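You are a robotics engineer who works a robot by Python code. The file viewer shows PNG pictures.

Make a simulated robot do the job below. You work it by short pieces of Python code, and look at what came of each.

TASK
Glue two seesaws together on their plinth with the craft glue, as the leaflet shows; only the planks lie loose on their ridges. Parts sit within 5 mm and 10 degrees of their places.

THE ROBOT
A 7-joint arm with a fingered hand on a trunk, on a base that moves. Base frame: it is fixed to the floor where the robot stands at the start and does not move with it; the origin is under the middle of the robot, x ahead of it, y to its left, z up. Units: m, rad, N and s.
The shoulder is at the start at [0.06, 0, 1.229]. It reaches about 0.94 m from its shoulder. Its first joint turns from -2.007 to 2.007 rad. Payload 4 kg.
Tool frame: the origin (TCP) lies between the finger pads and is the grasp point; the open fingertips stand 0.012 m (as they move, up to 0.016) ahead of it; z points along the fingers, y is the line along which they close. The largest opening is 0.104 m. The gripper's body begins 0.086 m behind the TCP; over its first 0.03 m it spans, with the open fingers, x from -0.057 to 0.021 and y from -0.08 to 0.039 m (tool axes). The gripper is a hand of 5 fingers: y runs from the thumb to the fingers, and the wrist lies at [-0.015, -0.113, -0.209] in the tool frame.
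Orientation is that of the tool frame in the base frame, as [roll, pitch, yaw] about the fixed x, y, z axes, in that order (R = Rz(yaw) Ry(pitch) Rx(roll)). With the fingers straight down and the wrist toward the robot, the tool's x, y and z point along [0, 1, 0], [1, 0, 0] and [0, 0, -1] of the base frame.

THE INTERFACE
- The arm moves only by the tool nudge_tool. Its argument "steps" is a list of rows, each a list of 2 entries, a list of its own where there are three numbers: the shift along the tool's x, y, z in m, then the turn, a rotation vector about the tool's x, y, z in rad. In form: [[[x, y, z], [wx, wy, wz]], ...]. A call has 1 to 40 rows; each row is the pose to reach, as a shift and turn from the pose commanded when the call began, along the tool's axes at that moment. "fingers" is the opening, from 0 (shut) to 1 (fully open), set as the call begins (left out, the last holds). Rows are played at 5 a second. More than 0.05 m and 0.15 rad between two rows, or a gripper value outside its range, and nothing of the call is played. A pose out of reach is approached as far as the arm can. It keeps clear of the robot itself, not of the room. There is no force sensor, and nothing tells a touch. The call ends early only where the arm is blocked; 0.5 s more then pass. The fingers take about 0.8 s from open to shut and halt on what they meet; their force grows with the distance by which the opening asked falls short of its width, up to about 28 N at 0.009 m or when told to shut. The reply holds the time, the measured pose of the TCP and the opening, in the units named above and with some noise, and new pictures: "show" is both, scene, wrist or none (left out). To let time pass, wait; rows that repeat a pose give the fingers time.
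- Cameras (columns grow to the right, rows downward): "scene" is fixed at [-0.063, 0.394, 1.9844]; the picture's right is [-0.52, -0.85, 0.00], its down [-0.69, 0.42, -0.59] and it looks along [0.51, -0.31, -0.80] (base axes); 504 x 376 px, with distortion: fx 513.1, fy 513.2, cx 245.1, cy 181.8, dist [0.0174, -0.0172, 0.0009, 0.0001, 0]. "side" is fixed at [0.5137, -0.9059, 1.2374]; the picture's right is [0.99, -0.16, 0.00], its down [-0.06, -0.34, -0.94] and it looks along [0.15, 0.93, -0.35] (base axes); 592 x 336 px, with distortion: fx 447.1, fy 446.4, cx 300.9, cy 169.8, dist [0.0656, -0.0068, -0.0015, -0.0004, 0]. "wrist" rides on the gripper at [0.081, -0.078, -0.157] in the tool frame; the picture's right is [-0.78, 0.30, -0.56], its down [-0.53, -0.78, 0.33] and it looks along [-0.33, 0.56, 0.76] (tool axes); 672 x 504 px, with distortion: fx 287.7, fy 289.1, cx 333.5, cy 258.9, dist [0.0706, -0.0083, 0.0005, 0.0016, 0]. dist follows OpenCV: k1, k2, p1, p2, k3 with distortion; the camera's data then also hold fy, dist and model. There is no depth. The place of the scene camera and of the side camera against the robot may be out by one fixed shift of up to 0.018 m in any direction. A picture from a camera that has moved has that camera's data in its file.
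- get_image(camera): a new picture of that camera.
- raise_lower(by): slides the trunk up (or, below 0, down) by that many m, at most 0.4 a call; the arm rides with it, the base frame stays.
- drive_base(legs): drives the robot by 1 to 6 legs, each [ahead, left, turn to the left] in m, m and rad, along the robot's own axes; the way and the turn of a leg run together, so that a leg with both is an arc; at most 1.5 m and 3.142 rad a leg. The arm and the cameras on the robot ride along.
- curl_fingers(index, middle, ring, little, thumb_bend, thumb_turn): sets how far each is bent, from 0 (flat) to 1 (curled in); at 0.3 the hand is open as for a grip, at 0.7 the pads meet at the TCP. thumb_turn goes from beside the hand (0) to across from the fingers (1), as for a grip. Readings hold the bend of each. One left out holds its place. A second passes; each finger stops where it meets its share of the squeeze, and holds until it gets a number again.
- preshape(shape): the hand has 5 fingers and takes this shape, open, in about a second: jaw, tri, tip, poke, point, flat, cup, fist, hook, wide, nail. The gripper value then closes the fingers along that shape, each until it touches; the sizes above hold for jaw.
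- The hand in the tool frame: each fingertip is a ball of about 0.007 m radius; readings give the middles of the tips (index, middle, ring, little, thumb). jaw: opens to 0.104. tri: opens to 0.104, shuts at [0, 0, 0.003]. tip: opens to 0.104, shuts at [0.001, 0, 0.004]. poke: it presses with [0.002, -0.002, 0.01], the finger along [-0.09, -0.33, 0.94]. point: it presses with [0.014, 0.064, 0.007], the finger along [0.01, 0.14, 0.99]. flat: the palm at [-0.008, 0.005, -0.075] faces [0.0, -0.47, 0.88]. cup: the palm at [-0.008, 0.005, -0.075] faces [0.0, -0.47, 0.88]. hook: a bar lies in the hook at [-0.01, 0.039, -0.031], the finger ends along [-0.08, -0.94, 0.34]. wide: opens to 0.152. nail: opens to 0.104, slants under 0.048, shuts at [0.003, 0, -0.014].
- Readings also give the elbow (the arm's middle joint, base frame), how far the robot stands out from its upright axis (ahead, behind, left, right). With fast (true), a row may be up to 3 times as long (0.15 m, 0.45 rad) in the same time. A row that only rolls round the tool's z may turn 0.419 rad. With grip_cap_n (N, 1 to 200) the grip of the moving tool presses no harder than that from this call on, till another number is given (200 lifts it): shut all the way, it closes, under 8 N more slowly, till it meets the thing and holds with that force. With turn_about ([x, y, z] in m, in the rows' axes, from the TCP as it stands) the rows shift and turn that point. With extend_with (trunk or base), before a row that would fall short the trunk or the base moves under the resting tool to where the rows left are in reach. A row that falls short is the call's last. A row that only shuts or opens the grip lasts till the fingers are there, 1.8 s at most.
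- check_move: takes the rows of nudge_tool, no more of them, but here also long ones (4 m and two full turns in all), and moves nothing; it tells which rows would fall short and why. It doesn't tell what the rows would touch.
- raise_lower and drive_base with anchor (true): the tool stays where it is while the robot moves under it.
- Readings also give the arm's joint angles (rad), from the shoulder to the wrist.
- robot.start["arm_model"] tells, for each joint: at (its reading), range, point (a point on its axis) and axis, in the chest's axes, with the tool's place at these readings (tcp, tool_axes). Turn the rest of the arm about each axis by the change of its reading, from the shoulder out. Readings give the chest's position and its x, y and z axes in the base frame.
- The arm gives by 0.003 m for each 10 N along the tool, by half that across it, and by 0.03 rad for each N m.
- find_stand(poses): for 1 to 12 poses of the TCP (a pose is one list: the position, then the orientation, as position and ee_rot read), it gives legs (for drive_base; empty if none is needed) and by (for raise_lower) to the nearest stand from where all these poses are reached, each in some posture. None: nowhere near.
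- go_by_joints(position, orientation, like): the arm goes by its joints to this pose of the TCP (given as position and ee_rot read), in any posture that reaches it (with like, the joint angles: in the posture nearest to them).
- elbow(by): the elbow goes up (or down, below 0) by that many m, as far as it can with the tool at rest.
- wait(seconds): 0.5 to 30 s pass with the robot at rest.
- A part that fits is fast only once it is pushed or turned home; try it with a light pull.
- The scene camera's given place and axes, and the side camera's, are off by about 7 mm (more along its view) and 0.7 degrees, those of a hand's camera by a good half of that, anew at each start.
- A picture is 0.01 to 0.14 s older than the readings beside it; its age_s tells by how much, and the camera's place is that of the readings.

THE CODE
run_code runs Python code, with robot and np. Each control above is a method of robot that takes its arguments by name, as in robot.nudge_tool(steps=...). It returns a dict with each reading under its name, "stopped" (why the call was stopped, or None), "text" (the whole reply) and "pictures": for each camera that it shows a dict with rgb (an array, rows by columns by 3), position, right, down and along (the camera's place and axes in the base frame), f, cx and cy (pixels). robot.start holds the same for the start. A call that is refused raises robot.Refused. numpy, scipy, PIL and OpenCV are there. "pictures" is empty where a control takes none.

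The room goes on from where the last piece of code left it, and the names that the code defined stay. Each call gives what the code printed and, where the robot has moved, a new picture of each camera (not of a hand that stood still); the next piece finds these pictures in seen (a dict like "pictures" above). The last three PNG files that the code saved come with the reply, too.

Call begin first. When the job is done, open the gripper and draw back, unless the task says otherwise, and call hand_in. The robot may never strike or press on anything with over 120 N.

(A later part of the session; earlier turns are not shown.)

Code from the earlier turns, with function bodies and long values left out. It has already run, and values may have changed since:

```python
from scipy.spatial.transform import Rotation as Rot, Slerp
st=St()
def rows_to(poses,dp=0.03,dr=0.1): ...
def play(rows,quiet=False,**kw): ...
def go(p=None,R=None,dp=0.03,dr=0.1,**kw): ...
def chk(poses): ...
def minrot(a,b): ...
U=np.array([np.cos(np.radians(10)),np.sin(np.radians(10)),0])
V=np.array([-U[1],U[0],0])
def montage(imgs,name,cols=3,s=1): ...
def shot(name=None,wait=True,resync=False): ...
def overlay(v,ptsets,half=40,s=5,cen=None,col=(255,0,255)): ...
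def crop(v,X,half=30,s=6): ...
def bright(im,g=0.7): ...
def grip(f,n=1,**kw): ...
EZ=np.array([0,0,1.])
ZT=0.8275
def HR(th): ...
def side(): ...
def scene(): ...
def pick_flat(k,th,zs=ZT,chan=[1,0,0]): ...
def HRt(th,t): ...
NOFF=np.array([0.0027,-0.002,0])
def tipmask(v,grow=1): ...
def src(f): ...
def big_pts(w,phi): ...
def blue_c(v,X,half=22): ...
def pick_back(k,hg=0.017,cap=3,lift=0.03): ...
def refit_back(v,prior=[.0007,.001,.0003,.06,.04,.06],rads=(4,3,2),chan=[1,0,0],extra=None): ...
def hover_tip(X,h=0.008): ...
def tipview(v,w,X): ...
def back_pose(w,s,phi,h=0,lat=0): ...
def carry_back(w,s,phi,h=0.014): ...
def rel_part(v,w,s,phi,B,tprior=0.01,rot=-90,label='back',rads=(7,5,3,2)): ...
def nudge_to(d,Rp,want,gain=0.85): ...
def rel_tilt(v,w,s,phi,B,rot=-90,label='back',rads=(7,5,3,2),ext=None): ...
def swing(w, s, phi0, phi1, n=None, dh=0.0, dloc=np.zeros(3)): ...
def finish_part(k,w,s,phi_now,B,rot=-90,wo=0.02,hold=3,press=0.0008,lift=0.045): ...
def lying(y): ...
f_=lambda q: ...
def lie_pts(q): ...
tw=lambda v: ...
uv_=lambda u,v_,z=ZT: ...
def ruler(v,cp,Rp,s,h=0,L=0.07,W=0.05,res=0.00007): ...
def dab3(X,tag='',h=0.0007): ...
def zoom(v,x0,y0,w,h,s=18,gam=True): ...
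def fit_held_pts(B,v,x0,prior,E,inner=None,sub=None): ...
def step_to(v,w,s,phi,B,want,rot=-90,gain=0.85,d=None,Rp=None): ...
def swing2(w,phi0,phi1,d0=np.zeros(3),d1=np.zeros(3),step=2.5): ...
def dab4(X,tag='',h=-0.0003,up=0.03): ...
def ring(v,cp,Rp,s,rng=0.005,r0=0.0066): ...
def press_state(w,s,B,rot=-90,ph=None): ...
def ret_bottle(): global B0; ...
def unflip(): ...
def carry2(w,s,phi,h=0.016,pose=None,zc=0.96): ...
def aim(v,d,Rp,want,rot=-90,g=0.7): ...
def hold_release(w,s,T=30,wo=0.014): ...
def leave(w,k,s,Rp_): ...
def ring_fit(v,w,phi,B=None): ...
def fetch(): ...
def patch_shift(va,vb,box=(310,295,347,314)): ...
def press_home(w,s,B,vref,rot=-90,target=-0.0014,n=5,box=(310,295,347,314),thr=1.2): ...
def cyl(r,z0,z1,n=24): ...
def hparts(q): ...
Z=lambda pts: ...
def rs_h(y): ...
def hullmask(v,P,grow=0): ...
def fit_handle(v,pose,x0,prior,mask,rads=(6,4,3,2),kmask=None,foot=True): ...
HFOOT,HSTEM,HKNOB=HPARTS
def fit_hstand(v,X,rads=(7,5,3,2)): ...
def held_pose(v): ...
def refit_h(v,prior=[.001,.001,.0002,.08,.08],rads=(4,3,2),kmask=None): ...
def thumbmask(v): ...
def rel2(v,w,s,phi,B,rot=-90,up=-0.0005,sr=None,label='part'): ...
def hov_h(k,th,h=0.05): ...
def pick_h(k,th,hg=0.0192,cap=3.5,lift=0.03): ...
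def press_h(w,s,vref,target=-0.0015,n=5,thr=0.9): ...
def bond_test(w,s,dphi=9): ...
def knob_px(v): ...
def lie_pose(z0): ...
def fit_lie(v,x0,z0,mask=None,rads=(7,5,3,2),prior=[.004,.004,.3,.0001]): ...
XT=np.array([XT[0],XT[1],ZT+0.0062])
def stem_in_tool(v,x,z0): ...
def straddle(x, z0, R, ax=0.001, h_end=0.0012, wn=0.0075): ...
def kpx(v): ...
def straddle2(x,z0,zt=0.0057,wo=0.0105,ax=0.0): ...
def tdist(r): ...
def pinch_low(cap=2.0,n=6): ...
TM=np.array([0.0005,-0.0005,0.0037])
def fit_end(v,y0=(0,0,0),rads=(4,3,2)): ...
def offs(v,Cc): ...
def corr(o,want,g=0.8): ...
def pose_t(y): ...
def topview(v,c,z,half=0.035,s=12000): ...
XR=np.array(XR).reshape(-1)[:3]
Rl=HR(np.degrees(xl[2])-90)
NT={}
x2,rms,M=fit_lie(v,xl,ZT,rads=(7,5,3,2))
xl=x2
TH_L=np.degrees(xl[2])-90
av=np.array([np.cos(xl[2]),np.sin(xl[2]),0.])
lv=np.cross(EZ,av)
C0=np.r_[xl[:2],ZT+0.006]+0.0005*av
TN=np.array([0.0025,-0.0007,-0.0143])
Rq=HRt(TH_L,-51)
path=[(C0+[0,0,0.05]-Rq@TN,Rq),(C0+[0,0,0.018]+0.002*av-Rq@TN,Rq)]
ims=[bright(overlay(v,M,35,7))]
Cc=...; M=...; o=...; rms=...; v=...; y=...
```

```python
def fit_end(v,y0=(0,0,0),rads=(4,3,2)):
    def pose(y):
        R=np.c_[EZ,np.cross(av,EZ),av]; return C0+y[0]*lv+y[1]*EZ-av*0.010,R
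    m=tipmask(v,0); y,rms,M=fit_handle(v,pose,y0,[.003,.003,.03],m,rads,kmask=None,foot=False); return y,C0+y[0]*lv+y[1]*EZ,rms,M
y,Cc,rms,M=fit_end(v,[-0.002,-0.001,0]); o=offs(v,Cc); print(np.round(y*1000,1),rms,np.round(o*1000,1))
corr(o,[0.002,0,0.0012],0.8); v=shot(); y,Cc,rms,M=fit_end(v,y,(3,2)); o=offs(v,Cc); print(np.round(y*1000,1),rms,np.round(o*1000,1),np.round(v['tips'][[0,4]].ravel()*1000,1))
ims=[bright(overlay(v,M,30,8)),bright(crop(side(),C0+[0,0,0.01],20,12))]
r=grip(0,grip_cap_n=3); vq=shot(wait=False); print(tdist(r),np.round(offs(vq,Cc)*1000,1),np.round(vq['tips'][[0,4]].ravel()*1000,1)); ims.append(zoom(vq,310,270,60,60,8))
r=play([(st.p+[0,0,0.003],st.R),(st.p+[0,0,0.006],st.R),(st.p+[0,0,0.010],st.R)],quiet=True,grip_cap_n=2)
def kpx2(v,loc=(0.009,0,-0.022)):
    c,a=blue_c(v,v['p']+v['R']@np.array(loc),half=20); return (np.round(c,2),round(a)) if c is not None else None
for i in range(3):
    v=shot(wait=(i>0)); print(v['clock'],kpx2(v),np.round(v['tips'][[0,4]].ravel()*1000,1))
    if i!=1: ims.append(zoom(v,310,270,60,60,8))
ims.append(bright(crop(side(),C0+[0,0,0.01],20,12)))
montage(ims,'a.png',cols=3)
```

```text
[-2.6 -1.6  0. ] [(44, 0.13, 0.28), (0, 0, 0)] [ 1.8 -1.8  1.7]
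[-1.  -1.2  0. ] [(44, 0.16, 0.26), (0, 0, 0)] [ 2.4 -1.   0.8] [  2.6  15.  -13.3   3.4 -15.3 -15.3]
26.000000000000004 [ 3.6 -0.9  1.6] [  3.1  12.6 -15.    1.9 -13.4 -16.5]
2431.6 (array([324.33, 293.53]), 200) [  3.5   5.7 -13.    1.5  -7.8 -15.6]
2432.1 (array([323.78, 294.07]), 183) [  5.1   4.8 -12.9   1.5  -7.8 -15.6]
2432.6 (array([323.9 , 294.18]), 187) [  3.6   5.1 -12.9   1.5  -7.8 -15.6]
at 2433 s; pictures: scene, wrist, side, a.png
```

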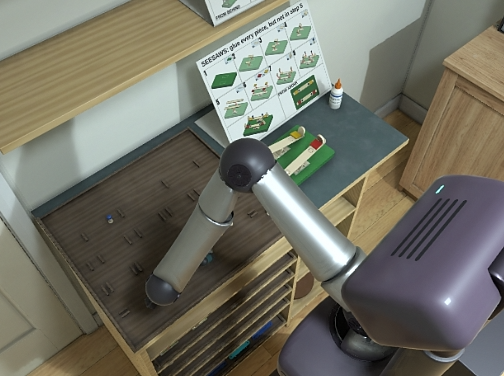

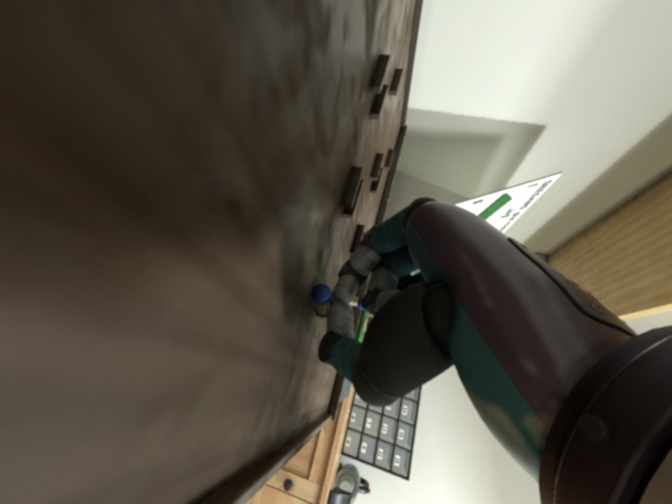

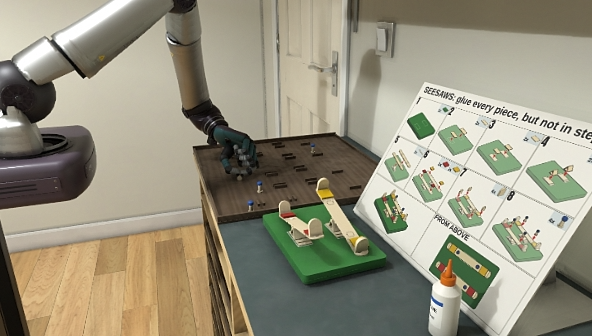

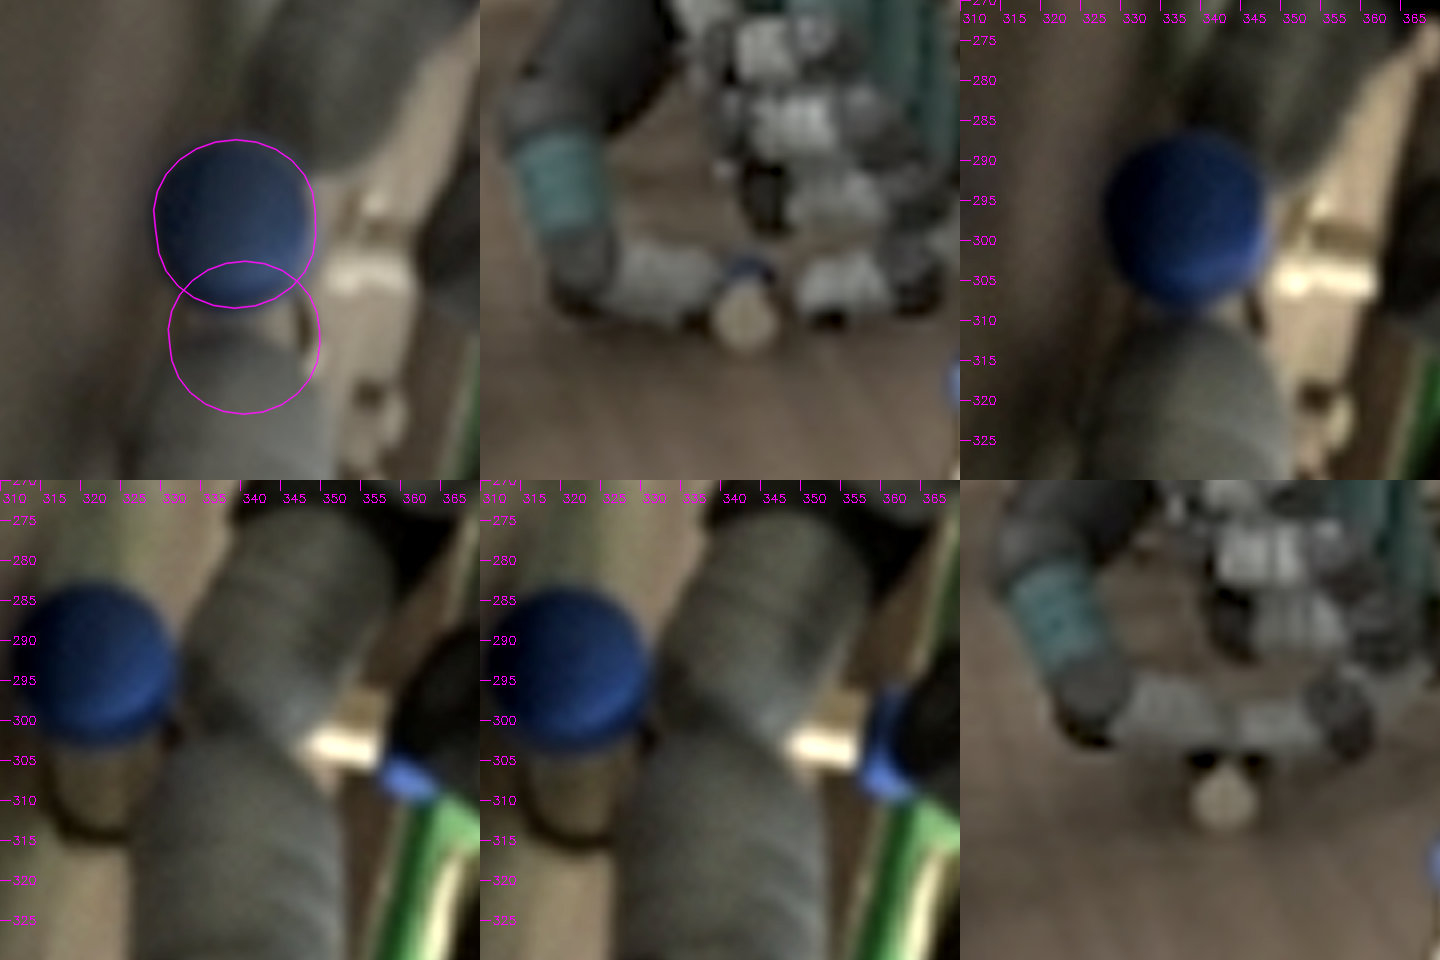

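```python
print(NOFF)
go(st.p+[0,0,0.025],dp=0.01,quiet=True); Rl=HR(TH_L); go(C0+[0,0,0.035]-Rl@TN,Rl,dp=0.02,dr=0.12,fingers=0.019/0.104,grip_cap_n=5,quiet=True); v=shot(resync=True)
x2,rms,M=fit_lie(v,xl,ZT,rads=(7,5,3,2)); print(np.round((x2-xl)[:2]*1000,1),np.degrees(x2[2]),rms); xl=x2; ims=[bright(overlay(v,M,35,7))]
assert rms[0][0]>20
Rl=HR(np.degrees(xl[2])-90); base=np.r_[xl[:2],0]-Rl@np.array([0.003,-0.0007,0])
go(base+[0,0,ZT-0.001],Rl,dp=0.012,quiet=True); v=shot(); err=v['p']-st.p
x2,rms,M=fit_lie(v,xl,ZT,rads=(4,3,2),prior=[.002,.002,.05,.0001]); print(np.round((x2-xl)[:2]*1000,1),np.degrees(x2[2]),rms); xl=x2; ims.append(bright(overlay(v,M,35,7))); base=np.r_[xl[:2],0]-Rl@np.array([0.003,-0.0007,0])
go(base+[0,0,ZT-0.0085]-0.6*err,Rl,dp=0.004,quiet=True); r=grip(0,grip_cap_n=5); vq=shot(wait=False); print(tdist(r),np.round(stem_in_tool(vq,xl,ZT)*1000,1))
r=go(st.p+[0,0,0.016],dp=0.008,quiet=True); v=shot(); print(tdist(r),np.round(v['tips'][[0,4]].ravel()*1000,1)); ims+=[zoom(v,305,270,60,60,8),bright(crop(side(),C0+[0,0,0.02],20,12))]
montage(ims,'a.png',cols=4)
```

```text
[ 0.0027 -0.002   0.    ]
[1.6 0.6] 85.35016489022479 [(34, 0.41, 0.41), (11, 0.31, 0.44)]
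[-0.4  0.2] 84.68543603759584 [(38, 0.38, 0.45), (15, 0.92, 0.92)]
18.9 [  3.5  -1.1 -14.1]
19.299999999999997 [  3.2   5.7 -14.1   2.1 -13.  -15.1]
at 2442 s; pictures: scene, wrist, side, a.png
```

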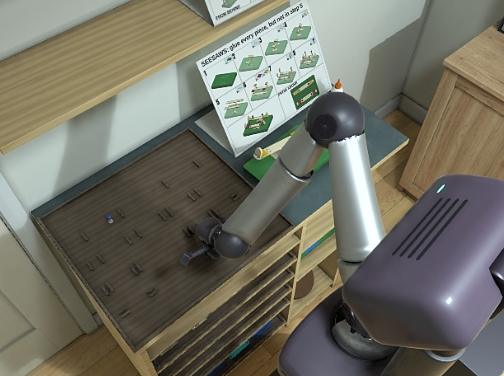

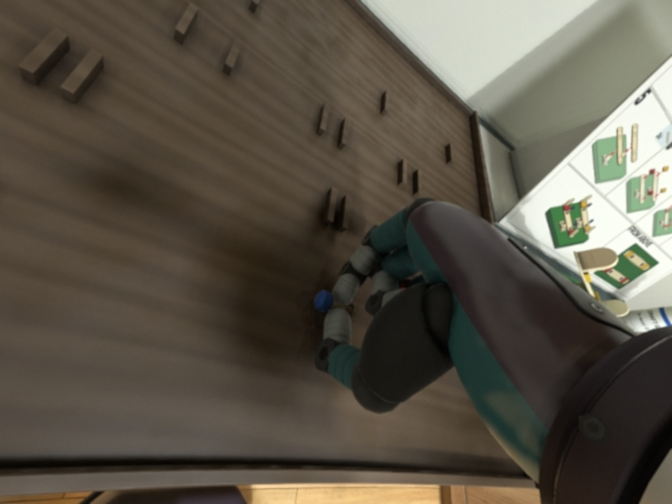

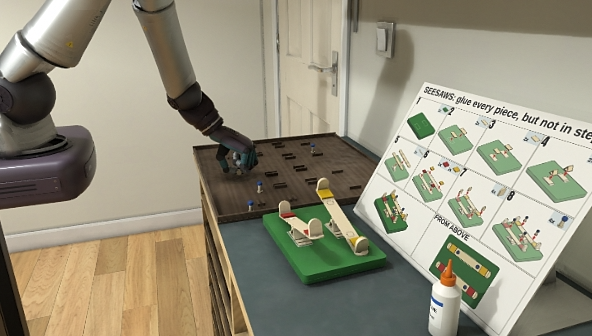

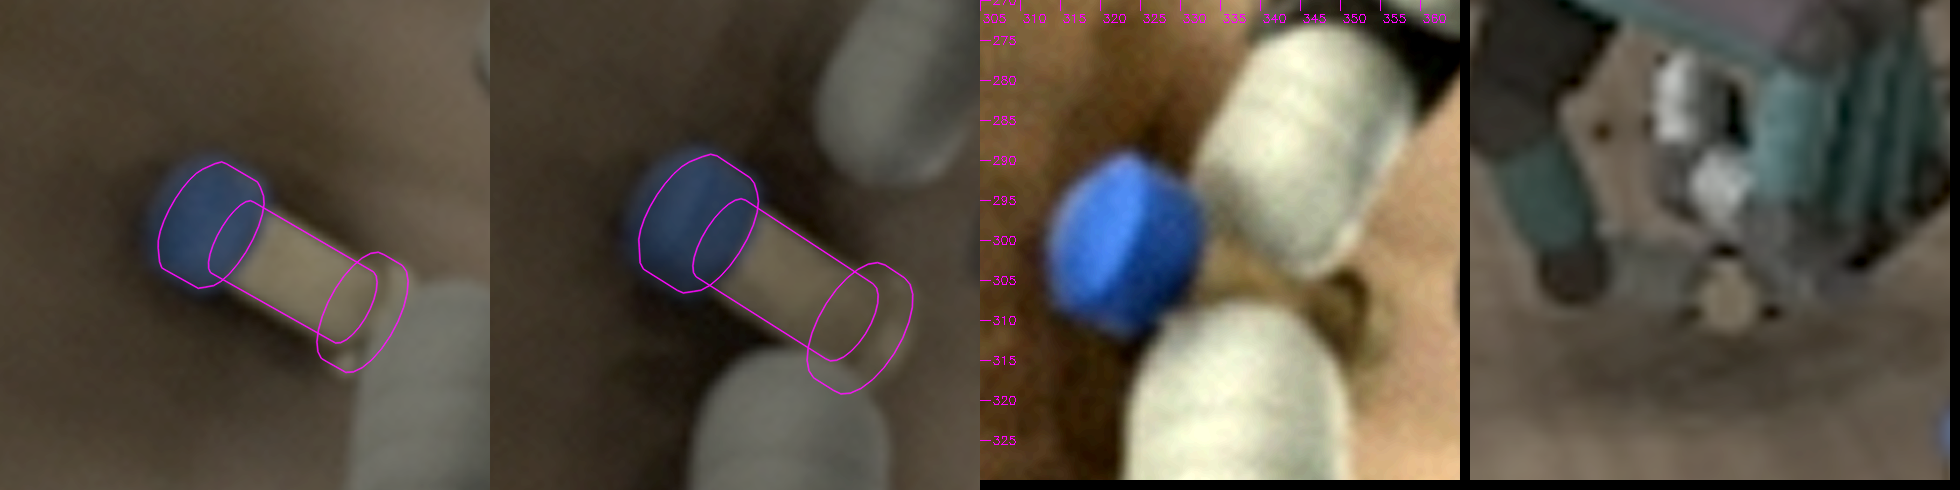

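```python
def held_lie(v,y0=(0.003,-0.0036,-0.012,0,0)):
    def pose(y):
        a=v['R']@(Rot.from_rotvec([0,y[4],y[3]]).as_matrix()@[1,0,0]); return v['p']+v['R']@y[:3]-a*0.010,minrot(EZ,a)
    y,rms,M=fit_handle(v,pose,y0,[.002,.001,.001,.05,.03],tipmask(v,0),(4,3,2),kmask=None,foot=False); return y,rms,M
yh,rms,M=held_lie(v); print(np.round(yh[:3]*1000,1),np.degrees(yh[3:]),rms); ims=[bright(overlay(v,M,30,8))]
Rr=HRt(10,12); CR=XR+0.0025*U-0.0185*V; CR[2]=ZT+0.0092
path=[(np.r_[CR[:2],ZT+0.03]-Rr@yh[:3],Rr),(CR+[0,0,0.007]-Rr@yh[:3],Rr)]; assert chk(path).startswith('every')
go(*path[0],dp=0.02,quiet=True); go(*path[1],dp=0.008,quiet=True); v=shot(); yh,rms,M=held_lie(v,yh); print(np.round(yh[:3]*1000,1),np.degrees(yh[3:]),rms,tdist(st.last))
c=v['p']+v['R']@yh[:3]; print('stem vs target',np.round([(c-CR)@U*1000,(c-CR)@V*1000,(c-CR)[2]*1000],1))
rails=[np.array([XR+a*U+b*V for a in (-.013,.018) for b in bb]) for bb in ((-.0055,-.0105),(.003,.008))]
ims.append(bright(overlay(v,M+rails,45,8))); ims.append(topview(v,XR,ZT+0.005,half=0.03))
montage(ims,'a.png',cols=3,s=0.9)
```

```text
[  4.3  -3.5 -13. ] [-7.8305  8.4049] [(42, 0.18, 0.19), (0, 0, 0)]
[  4.   -3.3 -13. ] [-8.8418  8.1285] [(42, -0.05, 0.16), (0, 0, 0)] 18.700000000000003
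stem vs target [-0.4  0.7  6.3]
at 2446 s; pictures: scene, wrist, side, a.png
```

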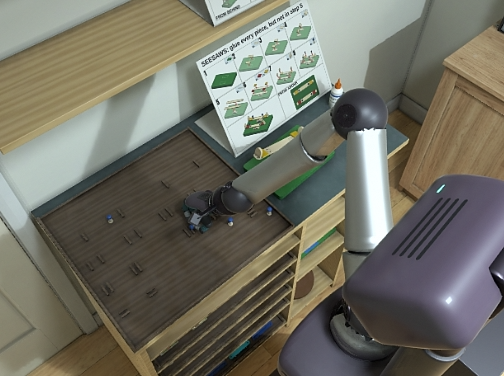

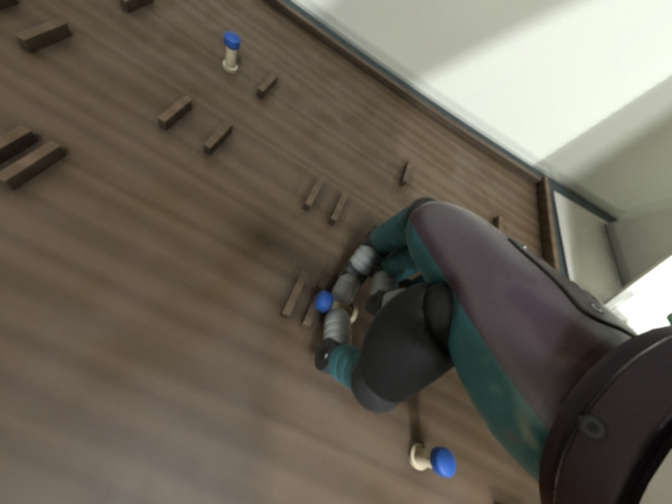

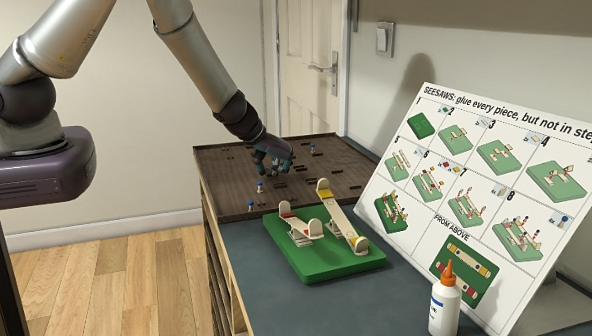

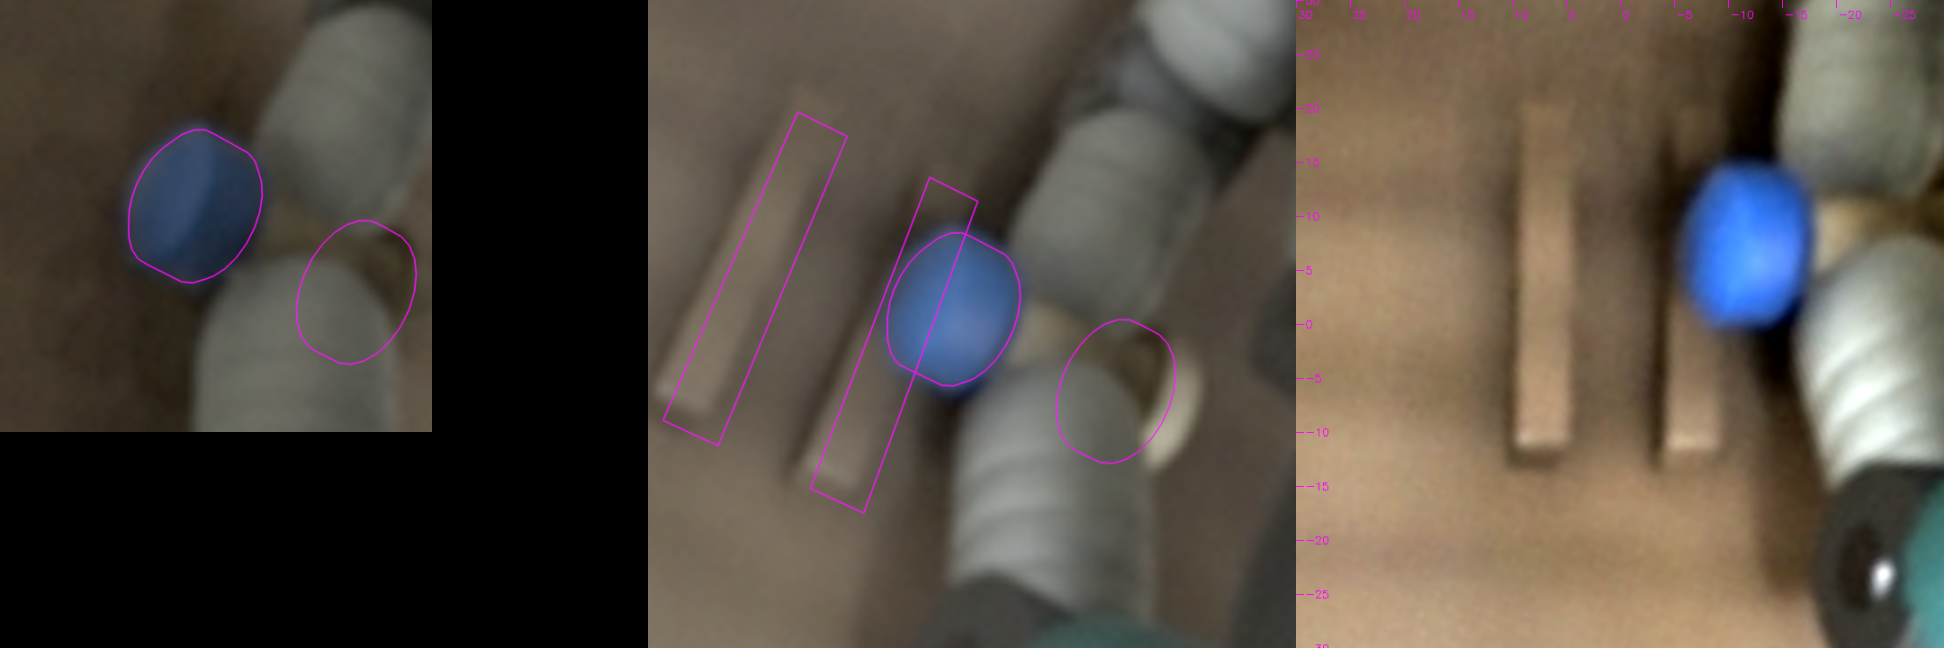

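```python
XR=XR+0.0015*V+0.002*U
go(st.p+0.0019*V+0.002*U-[0,0,0.006],dp=0.003,quiet=True); v=shot(); c=v['p']+v['R']@[0.0029,-0.0037,-0.0125]; print(np.round([(c-XR)@U*1000,(c-XR)@V*1000,(c[2]-ZT)*1000],1)); ims=[zoom(v,295,265,70,70,7)]
grip(0.02/0.104,grip_cap_n=3); v=shot(); ims.append(zoom(v,295,265,70,70,7))
go(st.p+[0,0,0.03],dp=0.006,quiet=True); v=shot(resync=True); ims.append(topview(v,XR-0.01*V,ZT+0.005,half=0.025,s=9800)); ims.append(bright(crop(side(),c,20,12)))
montage(ims,'a.png',cols=4)
```

```text
[  2.1 -19.1   9.1]
at 2452 s; pictures: scene, wrist, side, a.png
```

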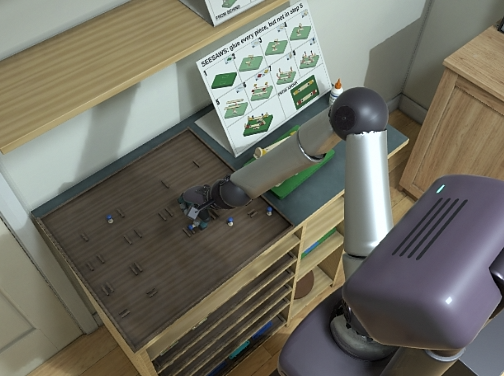

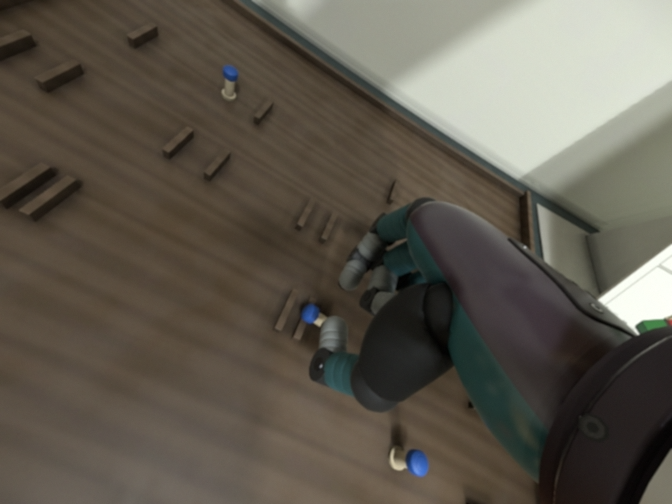

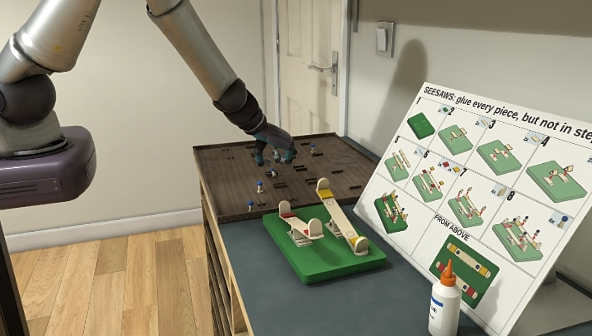

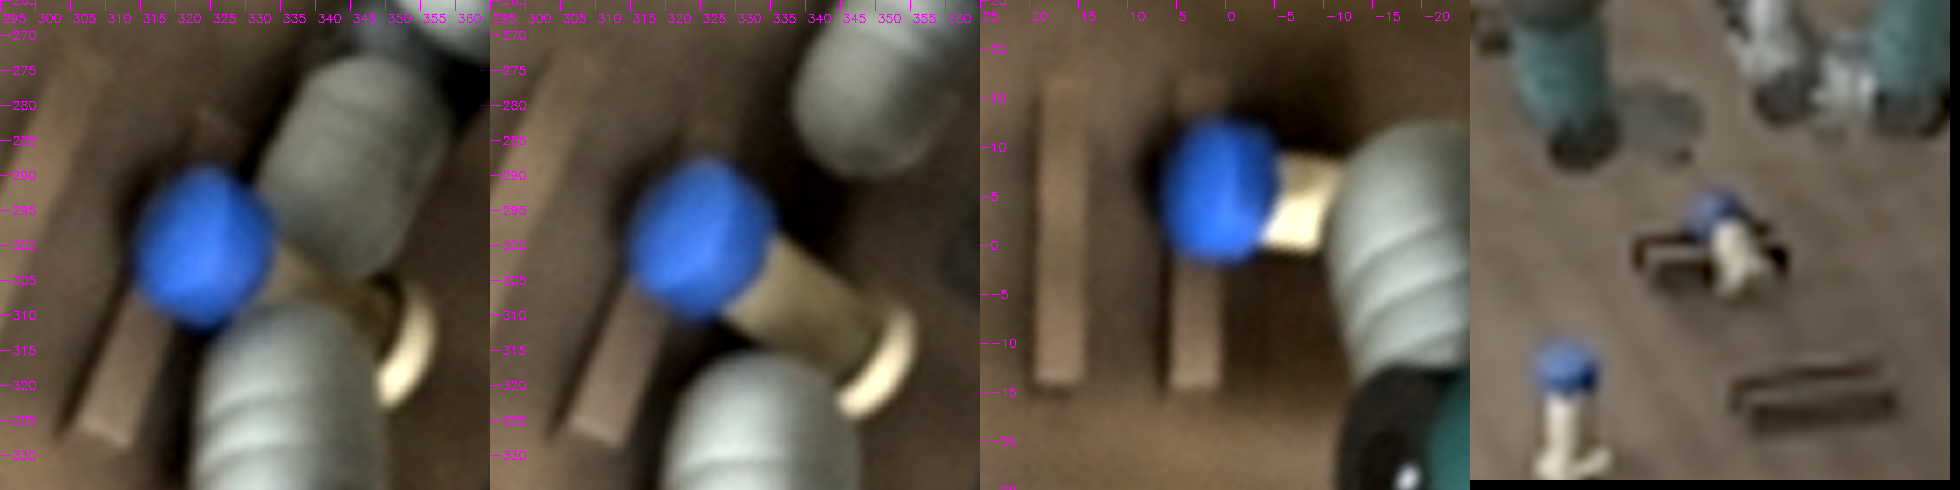

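```python
go(st.p+[0,0,0.03],HR(10),dp=0.015,quiet=True); st.last=robot.preshape(shape='tip'); go(np.r_[c[:2],ZT+0.035]-0.008*V,HR(10),dp=0.015,fingers=0.03/0.104,quiet=True); v=shot(resync=True)
INC=np.radians(15.5)
def ramp_pose(x):
    a=np.array([np.cos(x[2])*np.cos(INC),np.sin(x[2])*np.cos(INC),np.sin(INC)]); return np.array([x[0],x[1],ZT+0.006*np.cos(INC)+0.01*np.sin(INC)+x[3]])-0.01*a,minrot(EZ,a)
m=tipmask(v,0); xr,rms,M=fit_handle(v,ramp_pose,[c[0],c[1],np.radians(100),0],[.003,.003,.2,.0001],m,(6,4,3,2),kmask=m); b_,Rb=ramp_pose(xr); CS=b_+0.01*Rb[:,2]
print(np.degrees(xr[2]),rms,np.round([(CS-XR)@U*1000,(CS-XR)@V*1000,(CS[2]-ZT)*1000],1)); ims=[bright(overlay(v,M+[HSTEM@Rb.T+b_],30,8)),topview(v,XR-0.01*V,ZT+0.005,half=0.025,s=9600)]
TH_L=np.degrees(xr[2])-90; av=np.array([np.cos(xr[2]),np.sin(xr[2]),0.]); lv=np.cross(EZ,av); Rq=HRt(TH_L,-40); C0=CS.copy()
def fit_end(v,y0=(0,0,0),rads=(4,3,2)):
    def pose(y): return C0+y[0]*lv+y[1]*EZ-Rb[:,2]*0.010,Rb
    m=tipmask(v,0); y,rms,M=fit_handle(v,pose,y0,[.003,.003,.03],m,rads,kmask=None,foot=False); return y,C0+y[0]*lv+y[1]*EZ,rms,M
path=[(C0+[0,0,0.04]-Rq@TM,Rq),(C0+[0,0,0.016]-Rq@TM,Rq)]; print(chk(path+[(C0-Rq@TM,Rq),(XT+[0,0,0.012],HRt(TH_L,35))]).split('\n')[0])
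r=play(rows_to(path[:1],0.02,0.12),fingers=0.016/0.104,quiet=True); r=go(*path[1],dp=0.01); v=shot(); print('cam h',v['position'][2]-ZT)
y,Cc,rms,M=fit_end(v,rads=(6,4,3,2)); o=offs(v,Cc); print(np.round(y*1000,1),rms,np.round(o*1000,1)); ims.append(bright(overlay(v,M,30,8))); ims.append(bright(crop(side(),C0+[0,0,0.01],20,12)))
montage(ims,'a.png',cols=4)
```

```text
98.81489339139878 [(36, 0.52, 0.52), (21, -0.19, 0.25)] [  3.6 -19.    8.5]
every row is in reach
t 2459.4 pos [0.6234 0.1331 0.8566] err mm [-0.4 -0.4  1.5] rot 0.0037 w 0.0173
cam h 0.09526355046212587
[1.1 2.3 0. ] [(40, 0.14, 0.18), (0, 0, 0)] [-0.4  1.  15.5]
at 2460 s; pictures: scene, wrist, side, a.png
```

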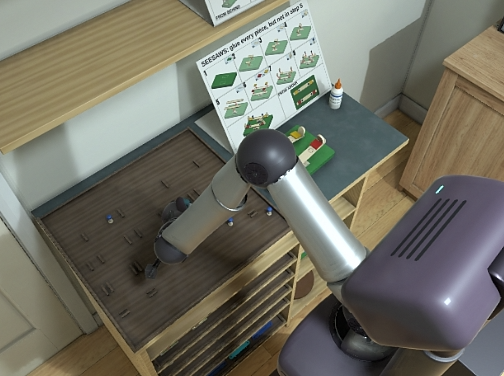

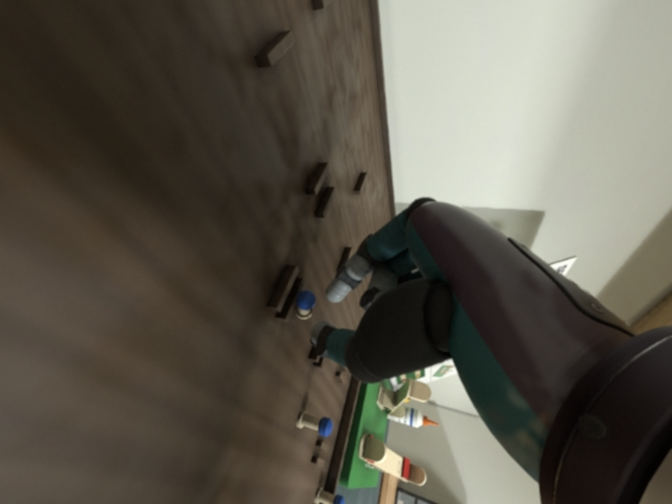

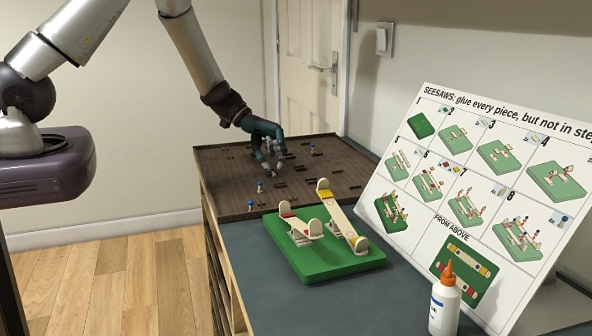

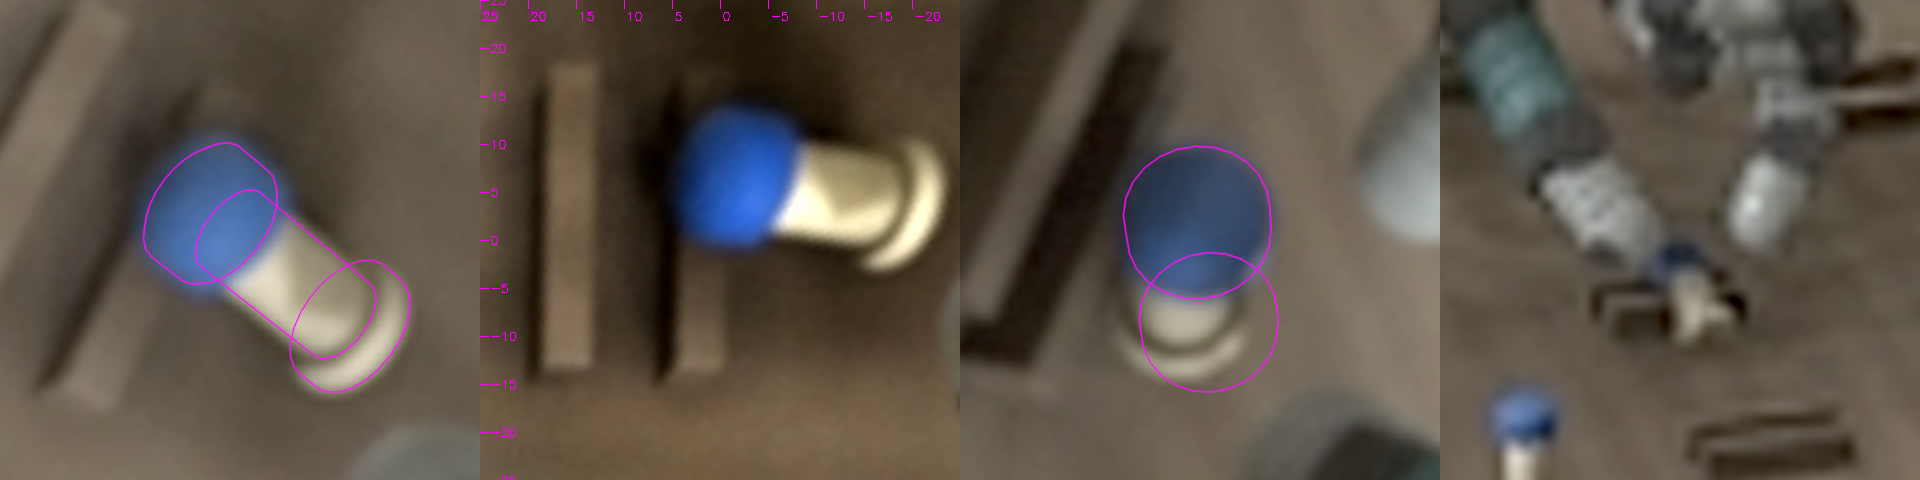

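```python
def end_pose(y):
    inc=INC+y[2]; hd=xr[2]+y[3]; a=np.array([np.cos(hd)*np.cos(inc),np.sin(hd)*np.cos(inc),np.sin(inc)]); return C0+y[0]*lv+y[1]*EZ-a*0.010,minrot(EZ,a)
def fit_end2(v,y0,rads=(3,2),foot=True,pr=[.003,.003,.1,.05]):
    y,rms,M=fit_handle(v,end_pose,y0,pr,tipmask(v,0),rads,kmask=None,foot=foot); return y,C0+y[0]*lv+y[1]*EZ,rms,M
y,Cc,rms,M=fit_end2(v,[0.0006,0.0012,0.1,0.05],(2,2)); print(np.round(y[:2]*1000,1),np.degrees(y[2:]),rms); ims=[bright(overlay(v,M,30,8))]
o=offs(v,Cc); corr(o,[-0.0005,0,0.004]); 
for i in range(3):
    v=shot(); y,Cc,rms,M=fit_end2(v,y,foot=False,pr=[.003,.003,1e-4,1e-4]); o=offs(v,Cc); print(np.round(y[:2]*1000,1),rms,'off',np.round(o*1000,1),np.round(v['tips'][[0,4]].ravel()*1000,1),round((st.p[2]-v['p'][2])*1000,1))
    if abs(o[2])<0.0007 and abs(o[1])<0.0015: break
    if i<2: corr(o,[-0.0005,0,0.0],0.6)
ims.append(bright(overlay(v,M,30,8))); ims.append(bright(crop(side(),C0+[0,0,0.005],20,12)))
montage(ims,'a.png',cols=3)
```

```text
[0.7 0.9] [6.855  1.6027] [(40, 0.11, 0.13), (19, -0.22, 0.36)]
[-0.5  1. ] [(42, -0.23, 0.29), (0, 0, 0)] off [-1.6  0.4  3.2] [  0.5  13.9   3.4  -0.3 -16.    3.2] -0.5
[0.5 0.8] [(42, -0.15, 0.25), (0, 0, 0)] off [ 0.7  0.2 -0.6] [  0.5  13.9   3.4  -0.3 -16.    3.2] 0.2
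at 2463 s; pictures: scene, wrist, side, a.png
```

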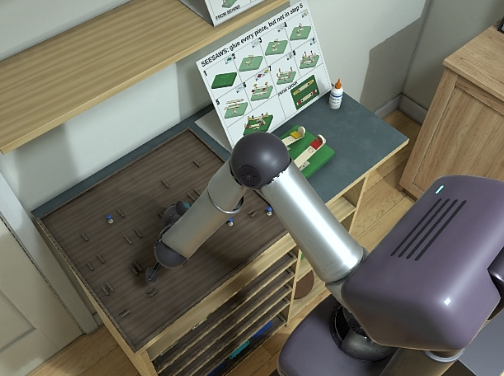

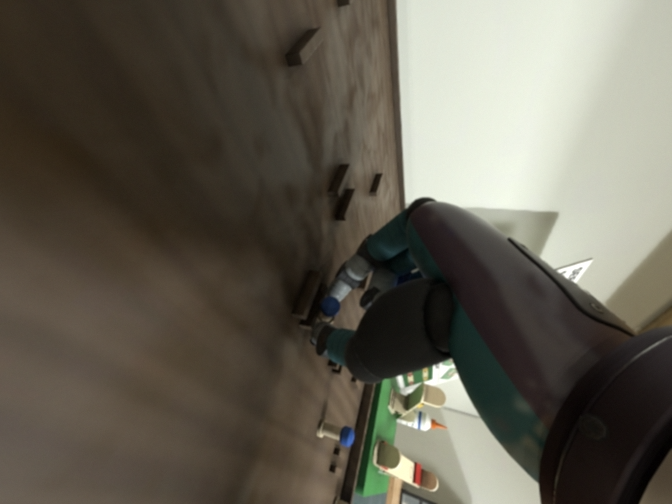

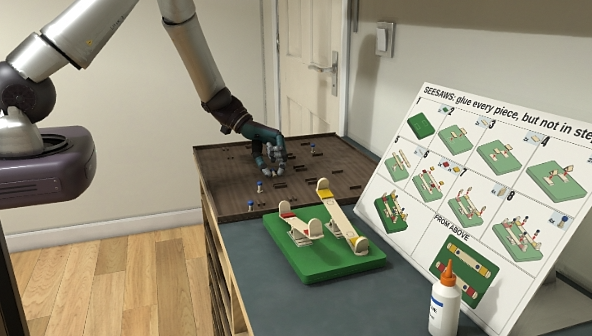

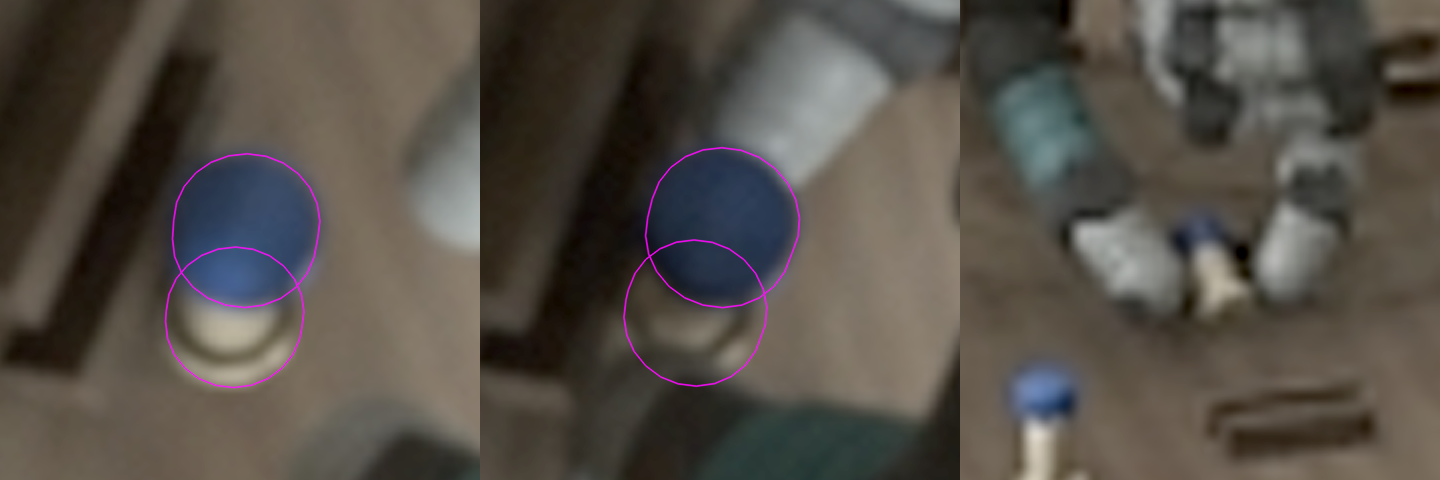

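```python
r=grip(0,grip_cap_n=2); vq=shot(wait=False); print(tdist(r),np.round(offs(vq,Cc)*1000,1),np.round(vq['tips'][[0,4]].ravel()*1000,1),kpx(vq)); ims=[zoom(vq,300,280,55,55,8)]
if tdist(r)<23:
    r=play([(st.p+[0,0,0.003],st.R),(st.p+[0,0,0.006],st.R),(st.p+[0,0,0.011],st.R)],quiet=True,grip_cap_n=1.5)
    for i in range(2):
        v=shot(wait=(i>0)); print(v['clock'],kpx2(v,(0.005,0,-0.005)),np.round(v['tips'][[0,4]].ravel()*1000,1)); ims.append(zoom(v,300,280,55,55,8))
ims.append(bright(crop(side(),C0+[0,0,0.01],20,11)))
montage(ims,'a.png',cols=4)
```

```text
20.499999999999996 [ 0.6 -1.  -0.7] [  0.7  10.4   4.3  -0.5 -10.1   2.7] (array([329.1 , 301.73]), 135)
2465.3 (array([330.6 , 301.34]), 219) [  0.7  10.4   4.3  -0.5 -10.1   2.7]
2465.8 (array([330.7 , 301.29]), 221) [  0.7  10.4   4.3  -0.5 -10.1   2.7]
at 2466 s; pictures: scene, wrist, side, a.png
```

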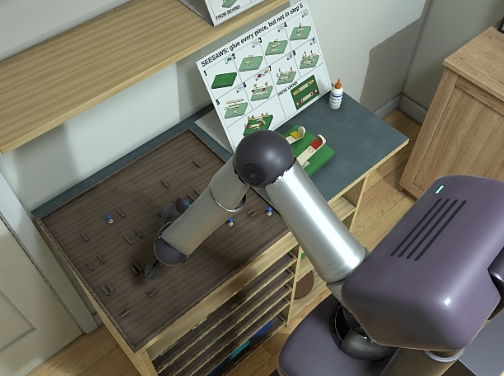

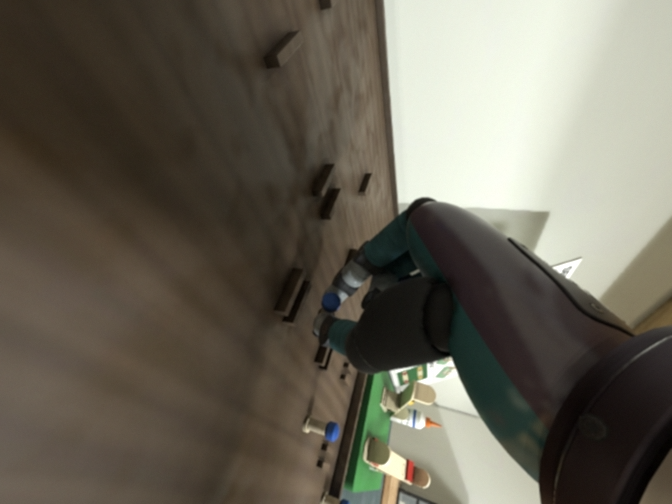

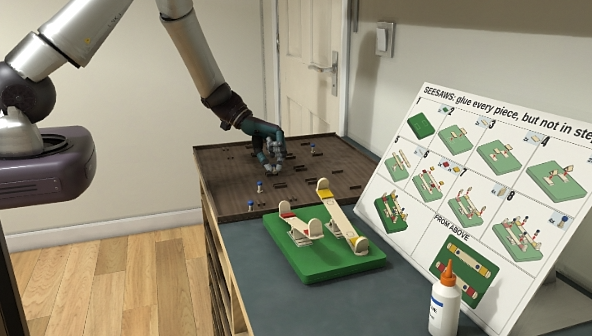

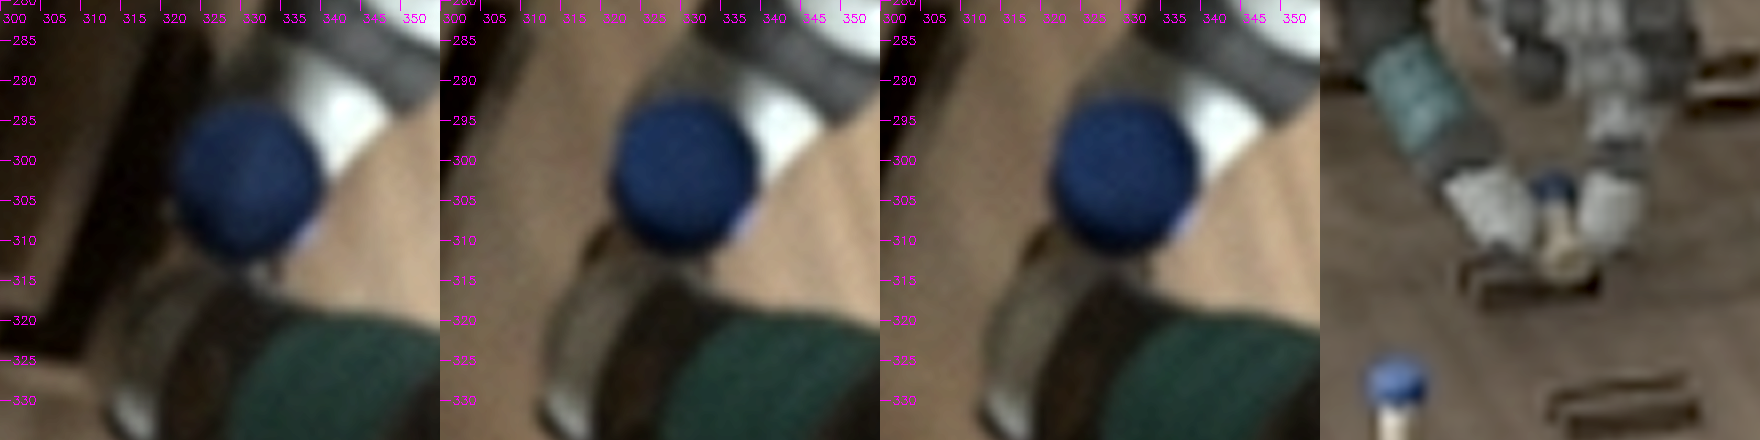

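```python
b_,Rb=end_pose(y); ct=vq['R'].T@(b_-vq['p']); at=vq['R'].T@Rb[:,2]; mid=vq['R'].T@(Cc-vq['p'])
t1=-40+90-np.degrees(INC+y[2]); print(t1); XE=np.array([0.562,0.150,ZT+0.0165]); c0=st.p+st.R@mid
rows=[]; n=14
for f in np.linspace(0,1,n+1)[1:]:
    g=(1-np.cos(np.pi*f))/2; g2=(1-np.cos(np.pi*min(1,f*1.6)))/2; R_=HRt(TH_L,-40+(t1+40)*g); cc_=c0+(XE-c0)*[g2,g2,g]
    rows.append((cc_-R_@mid,R_))
print(chk(rows).split('\n')[0]); r=play(rows); v=shot(); print(tdist(r),kpx2(v,(0.005,0,-0.005)))
b=v['p']+v['R']@ct; a=v['R']@at; print('base h',round((b[2]-ZT)*1000,1),'axis',np.round(a,3))
m=thumbmask(v); y5,rms,M=fit_handle(v,pose_t,np.zeros(5),[.001,.001,.1,.1,.001],tipmask(v,0),(4,3,2),kmask=None); print(np.round(y5[[0,1,4]]*1000,1),np.round(np.degrees(y5[2:4]),1),rms)
montage([bright(overlay(v,M,30,8)),bright(crop(side(),b+[0,0,0.012],20,12)),bright(crop(scene(),b,30,8))],'a.png',cols=3)
```

```text
27.64498115683381
every row is in reach
t 2469.2 pos [0.5616 0.1482 0.849 ] err mm [-1.4 -1.1  1.7] rot 0.0072 w 0.0053
20.499999999999996 (array([330.64, 302.1 ]), 290)
base h 6.7 axis [-0.024  0.002  1.   ]
[ 0.   1.2 -0.1] [0.4 7.8] [(41, -0.06, 0.13), (4, 0.09, 0.09)]
at 2470 s; pictures: scene, wrist, side, a.png
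```

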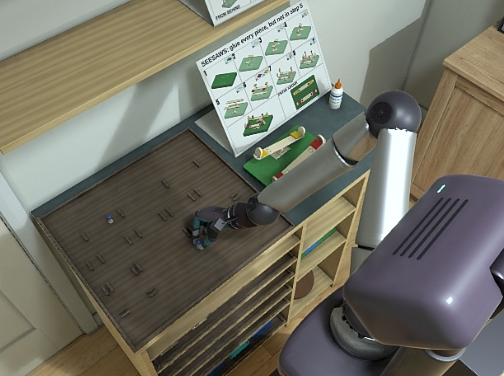

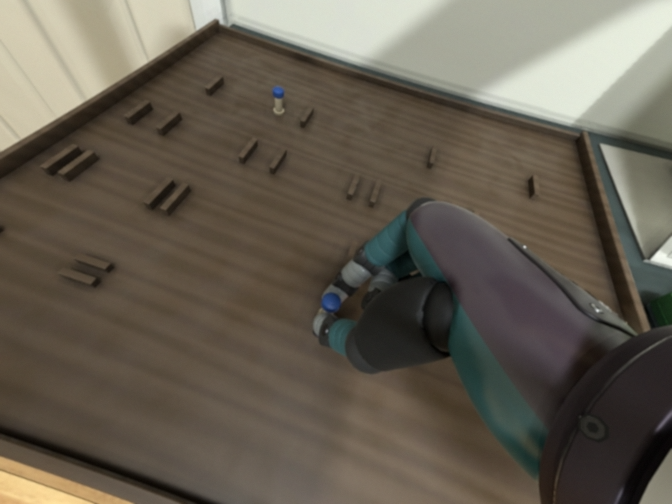

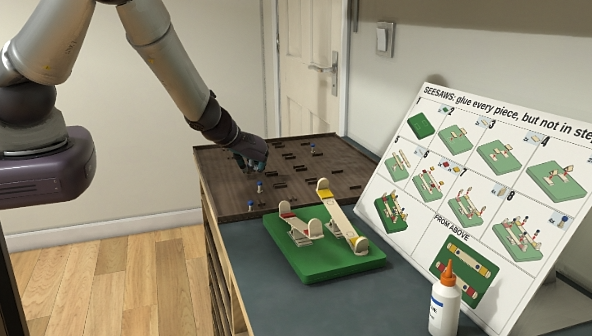

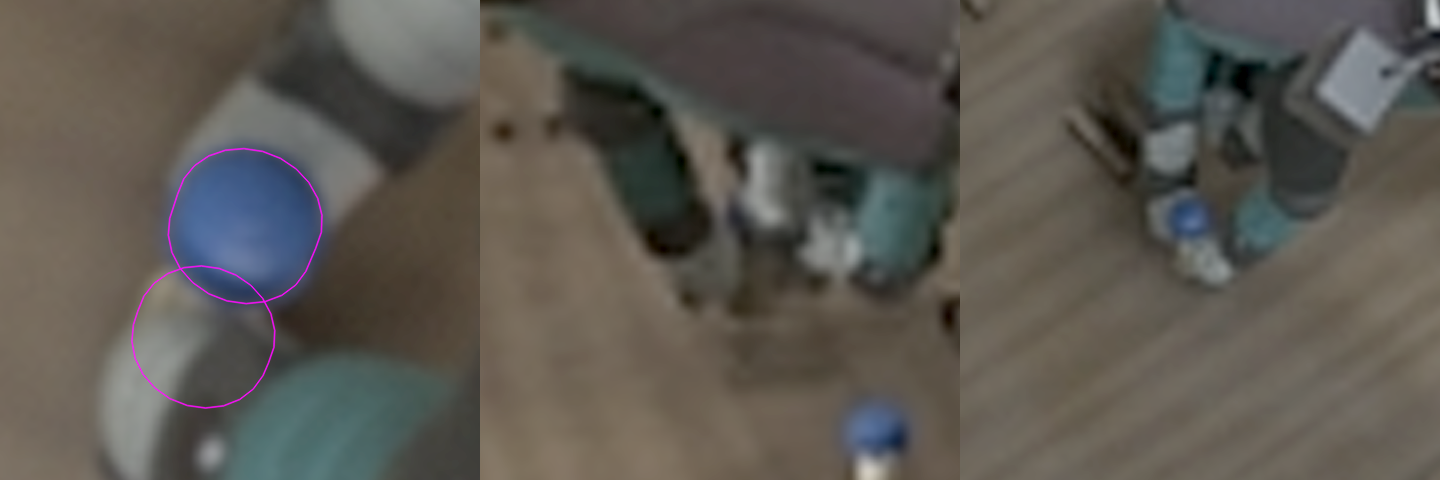

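```python
go(st.p-[0,0,0.0045],dp=0.0025,quiet=True); v=shot(); b=v['p']+v['R']@ct; print(round((b[2]-ZT)*1000,1),tdist(st.last),kpx2(v,(0.005,0,-0.005)))
go(st.p-[0,0,max(0,b[2]-ZT-0.0003)],quiet=True); v=shot(); b=v['p']+v['R']@ct; print(round((b[2]-ZT)*1000,1),tdist(st.last),kpx2(v,(0.005,0,-0.005))); ims=[zoom(v,300,280,55,55,8)]
grip(0.014/0.104,grip_cap_n=1.5); v=shot(); ims.append(zoom(v,300,280,55,55,8)); grip(0.026/0.104)
go(st.p+[0,0,0.035],dp=0.007,quiet=True); v=shot(resync=True); x,rms,M=fit_hstand(v,b); print(x,rms); ims.append(bright(overlay(v,M,28,8))); ims.append(bright(crop(side(),b+[0,0,0.012],20,11)))
montage(ims,'a.png',cols=4)
```

```text
3.4 20.499999999999996 (array([330.68, 302.08]), 290)
0.4 20.499999999999996 (array([330.68, 302.11]), 291)
[ 0.5632  0.1497 -0.    ] [(31, -0.04, 0.16), (2, -0.43, 0.66)]
at 2477 s; pictures: scene, wrist, side, a.png
```

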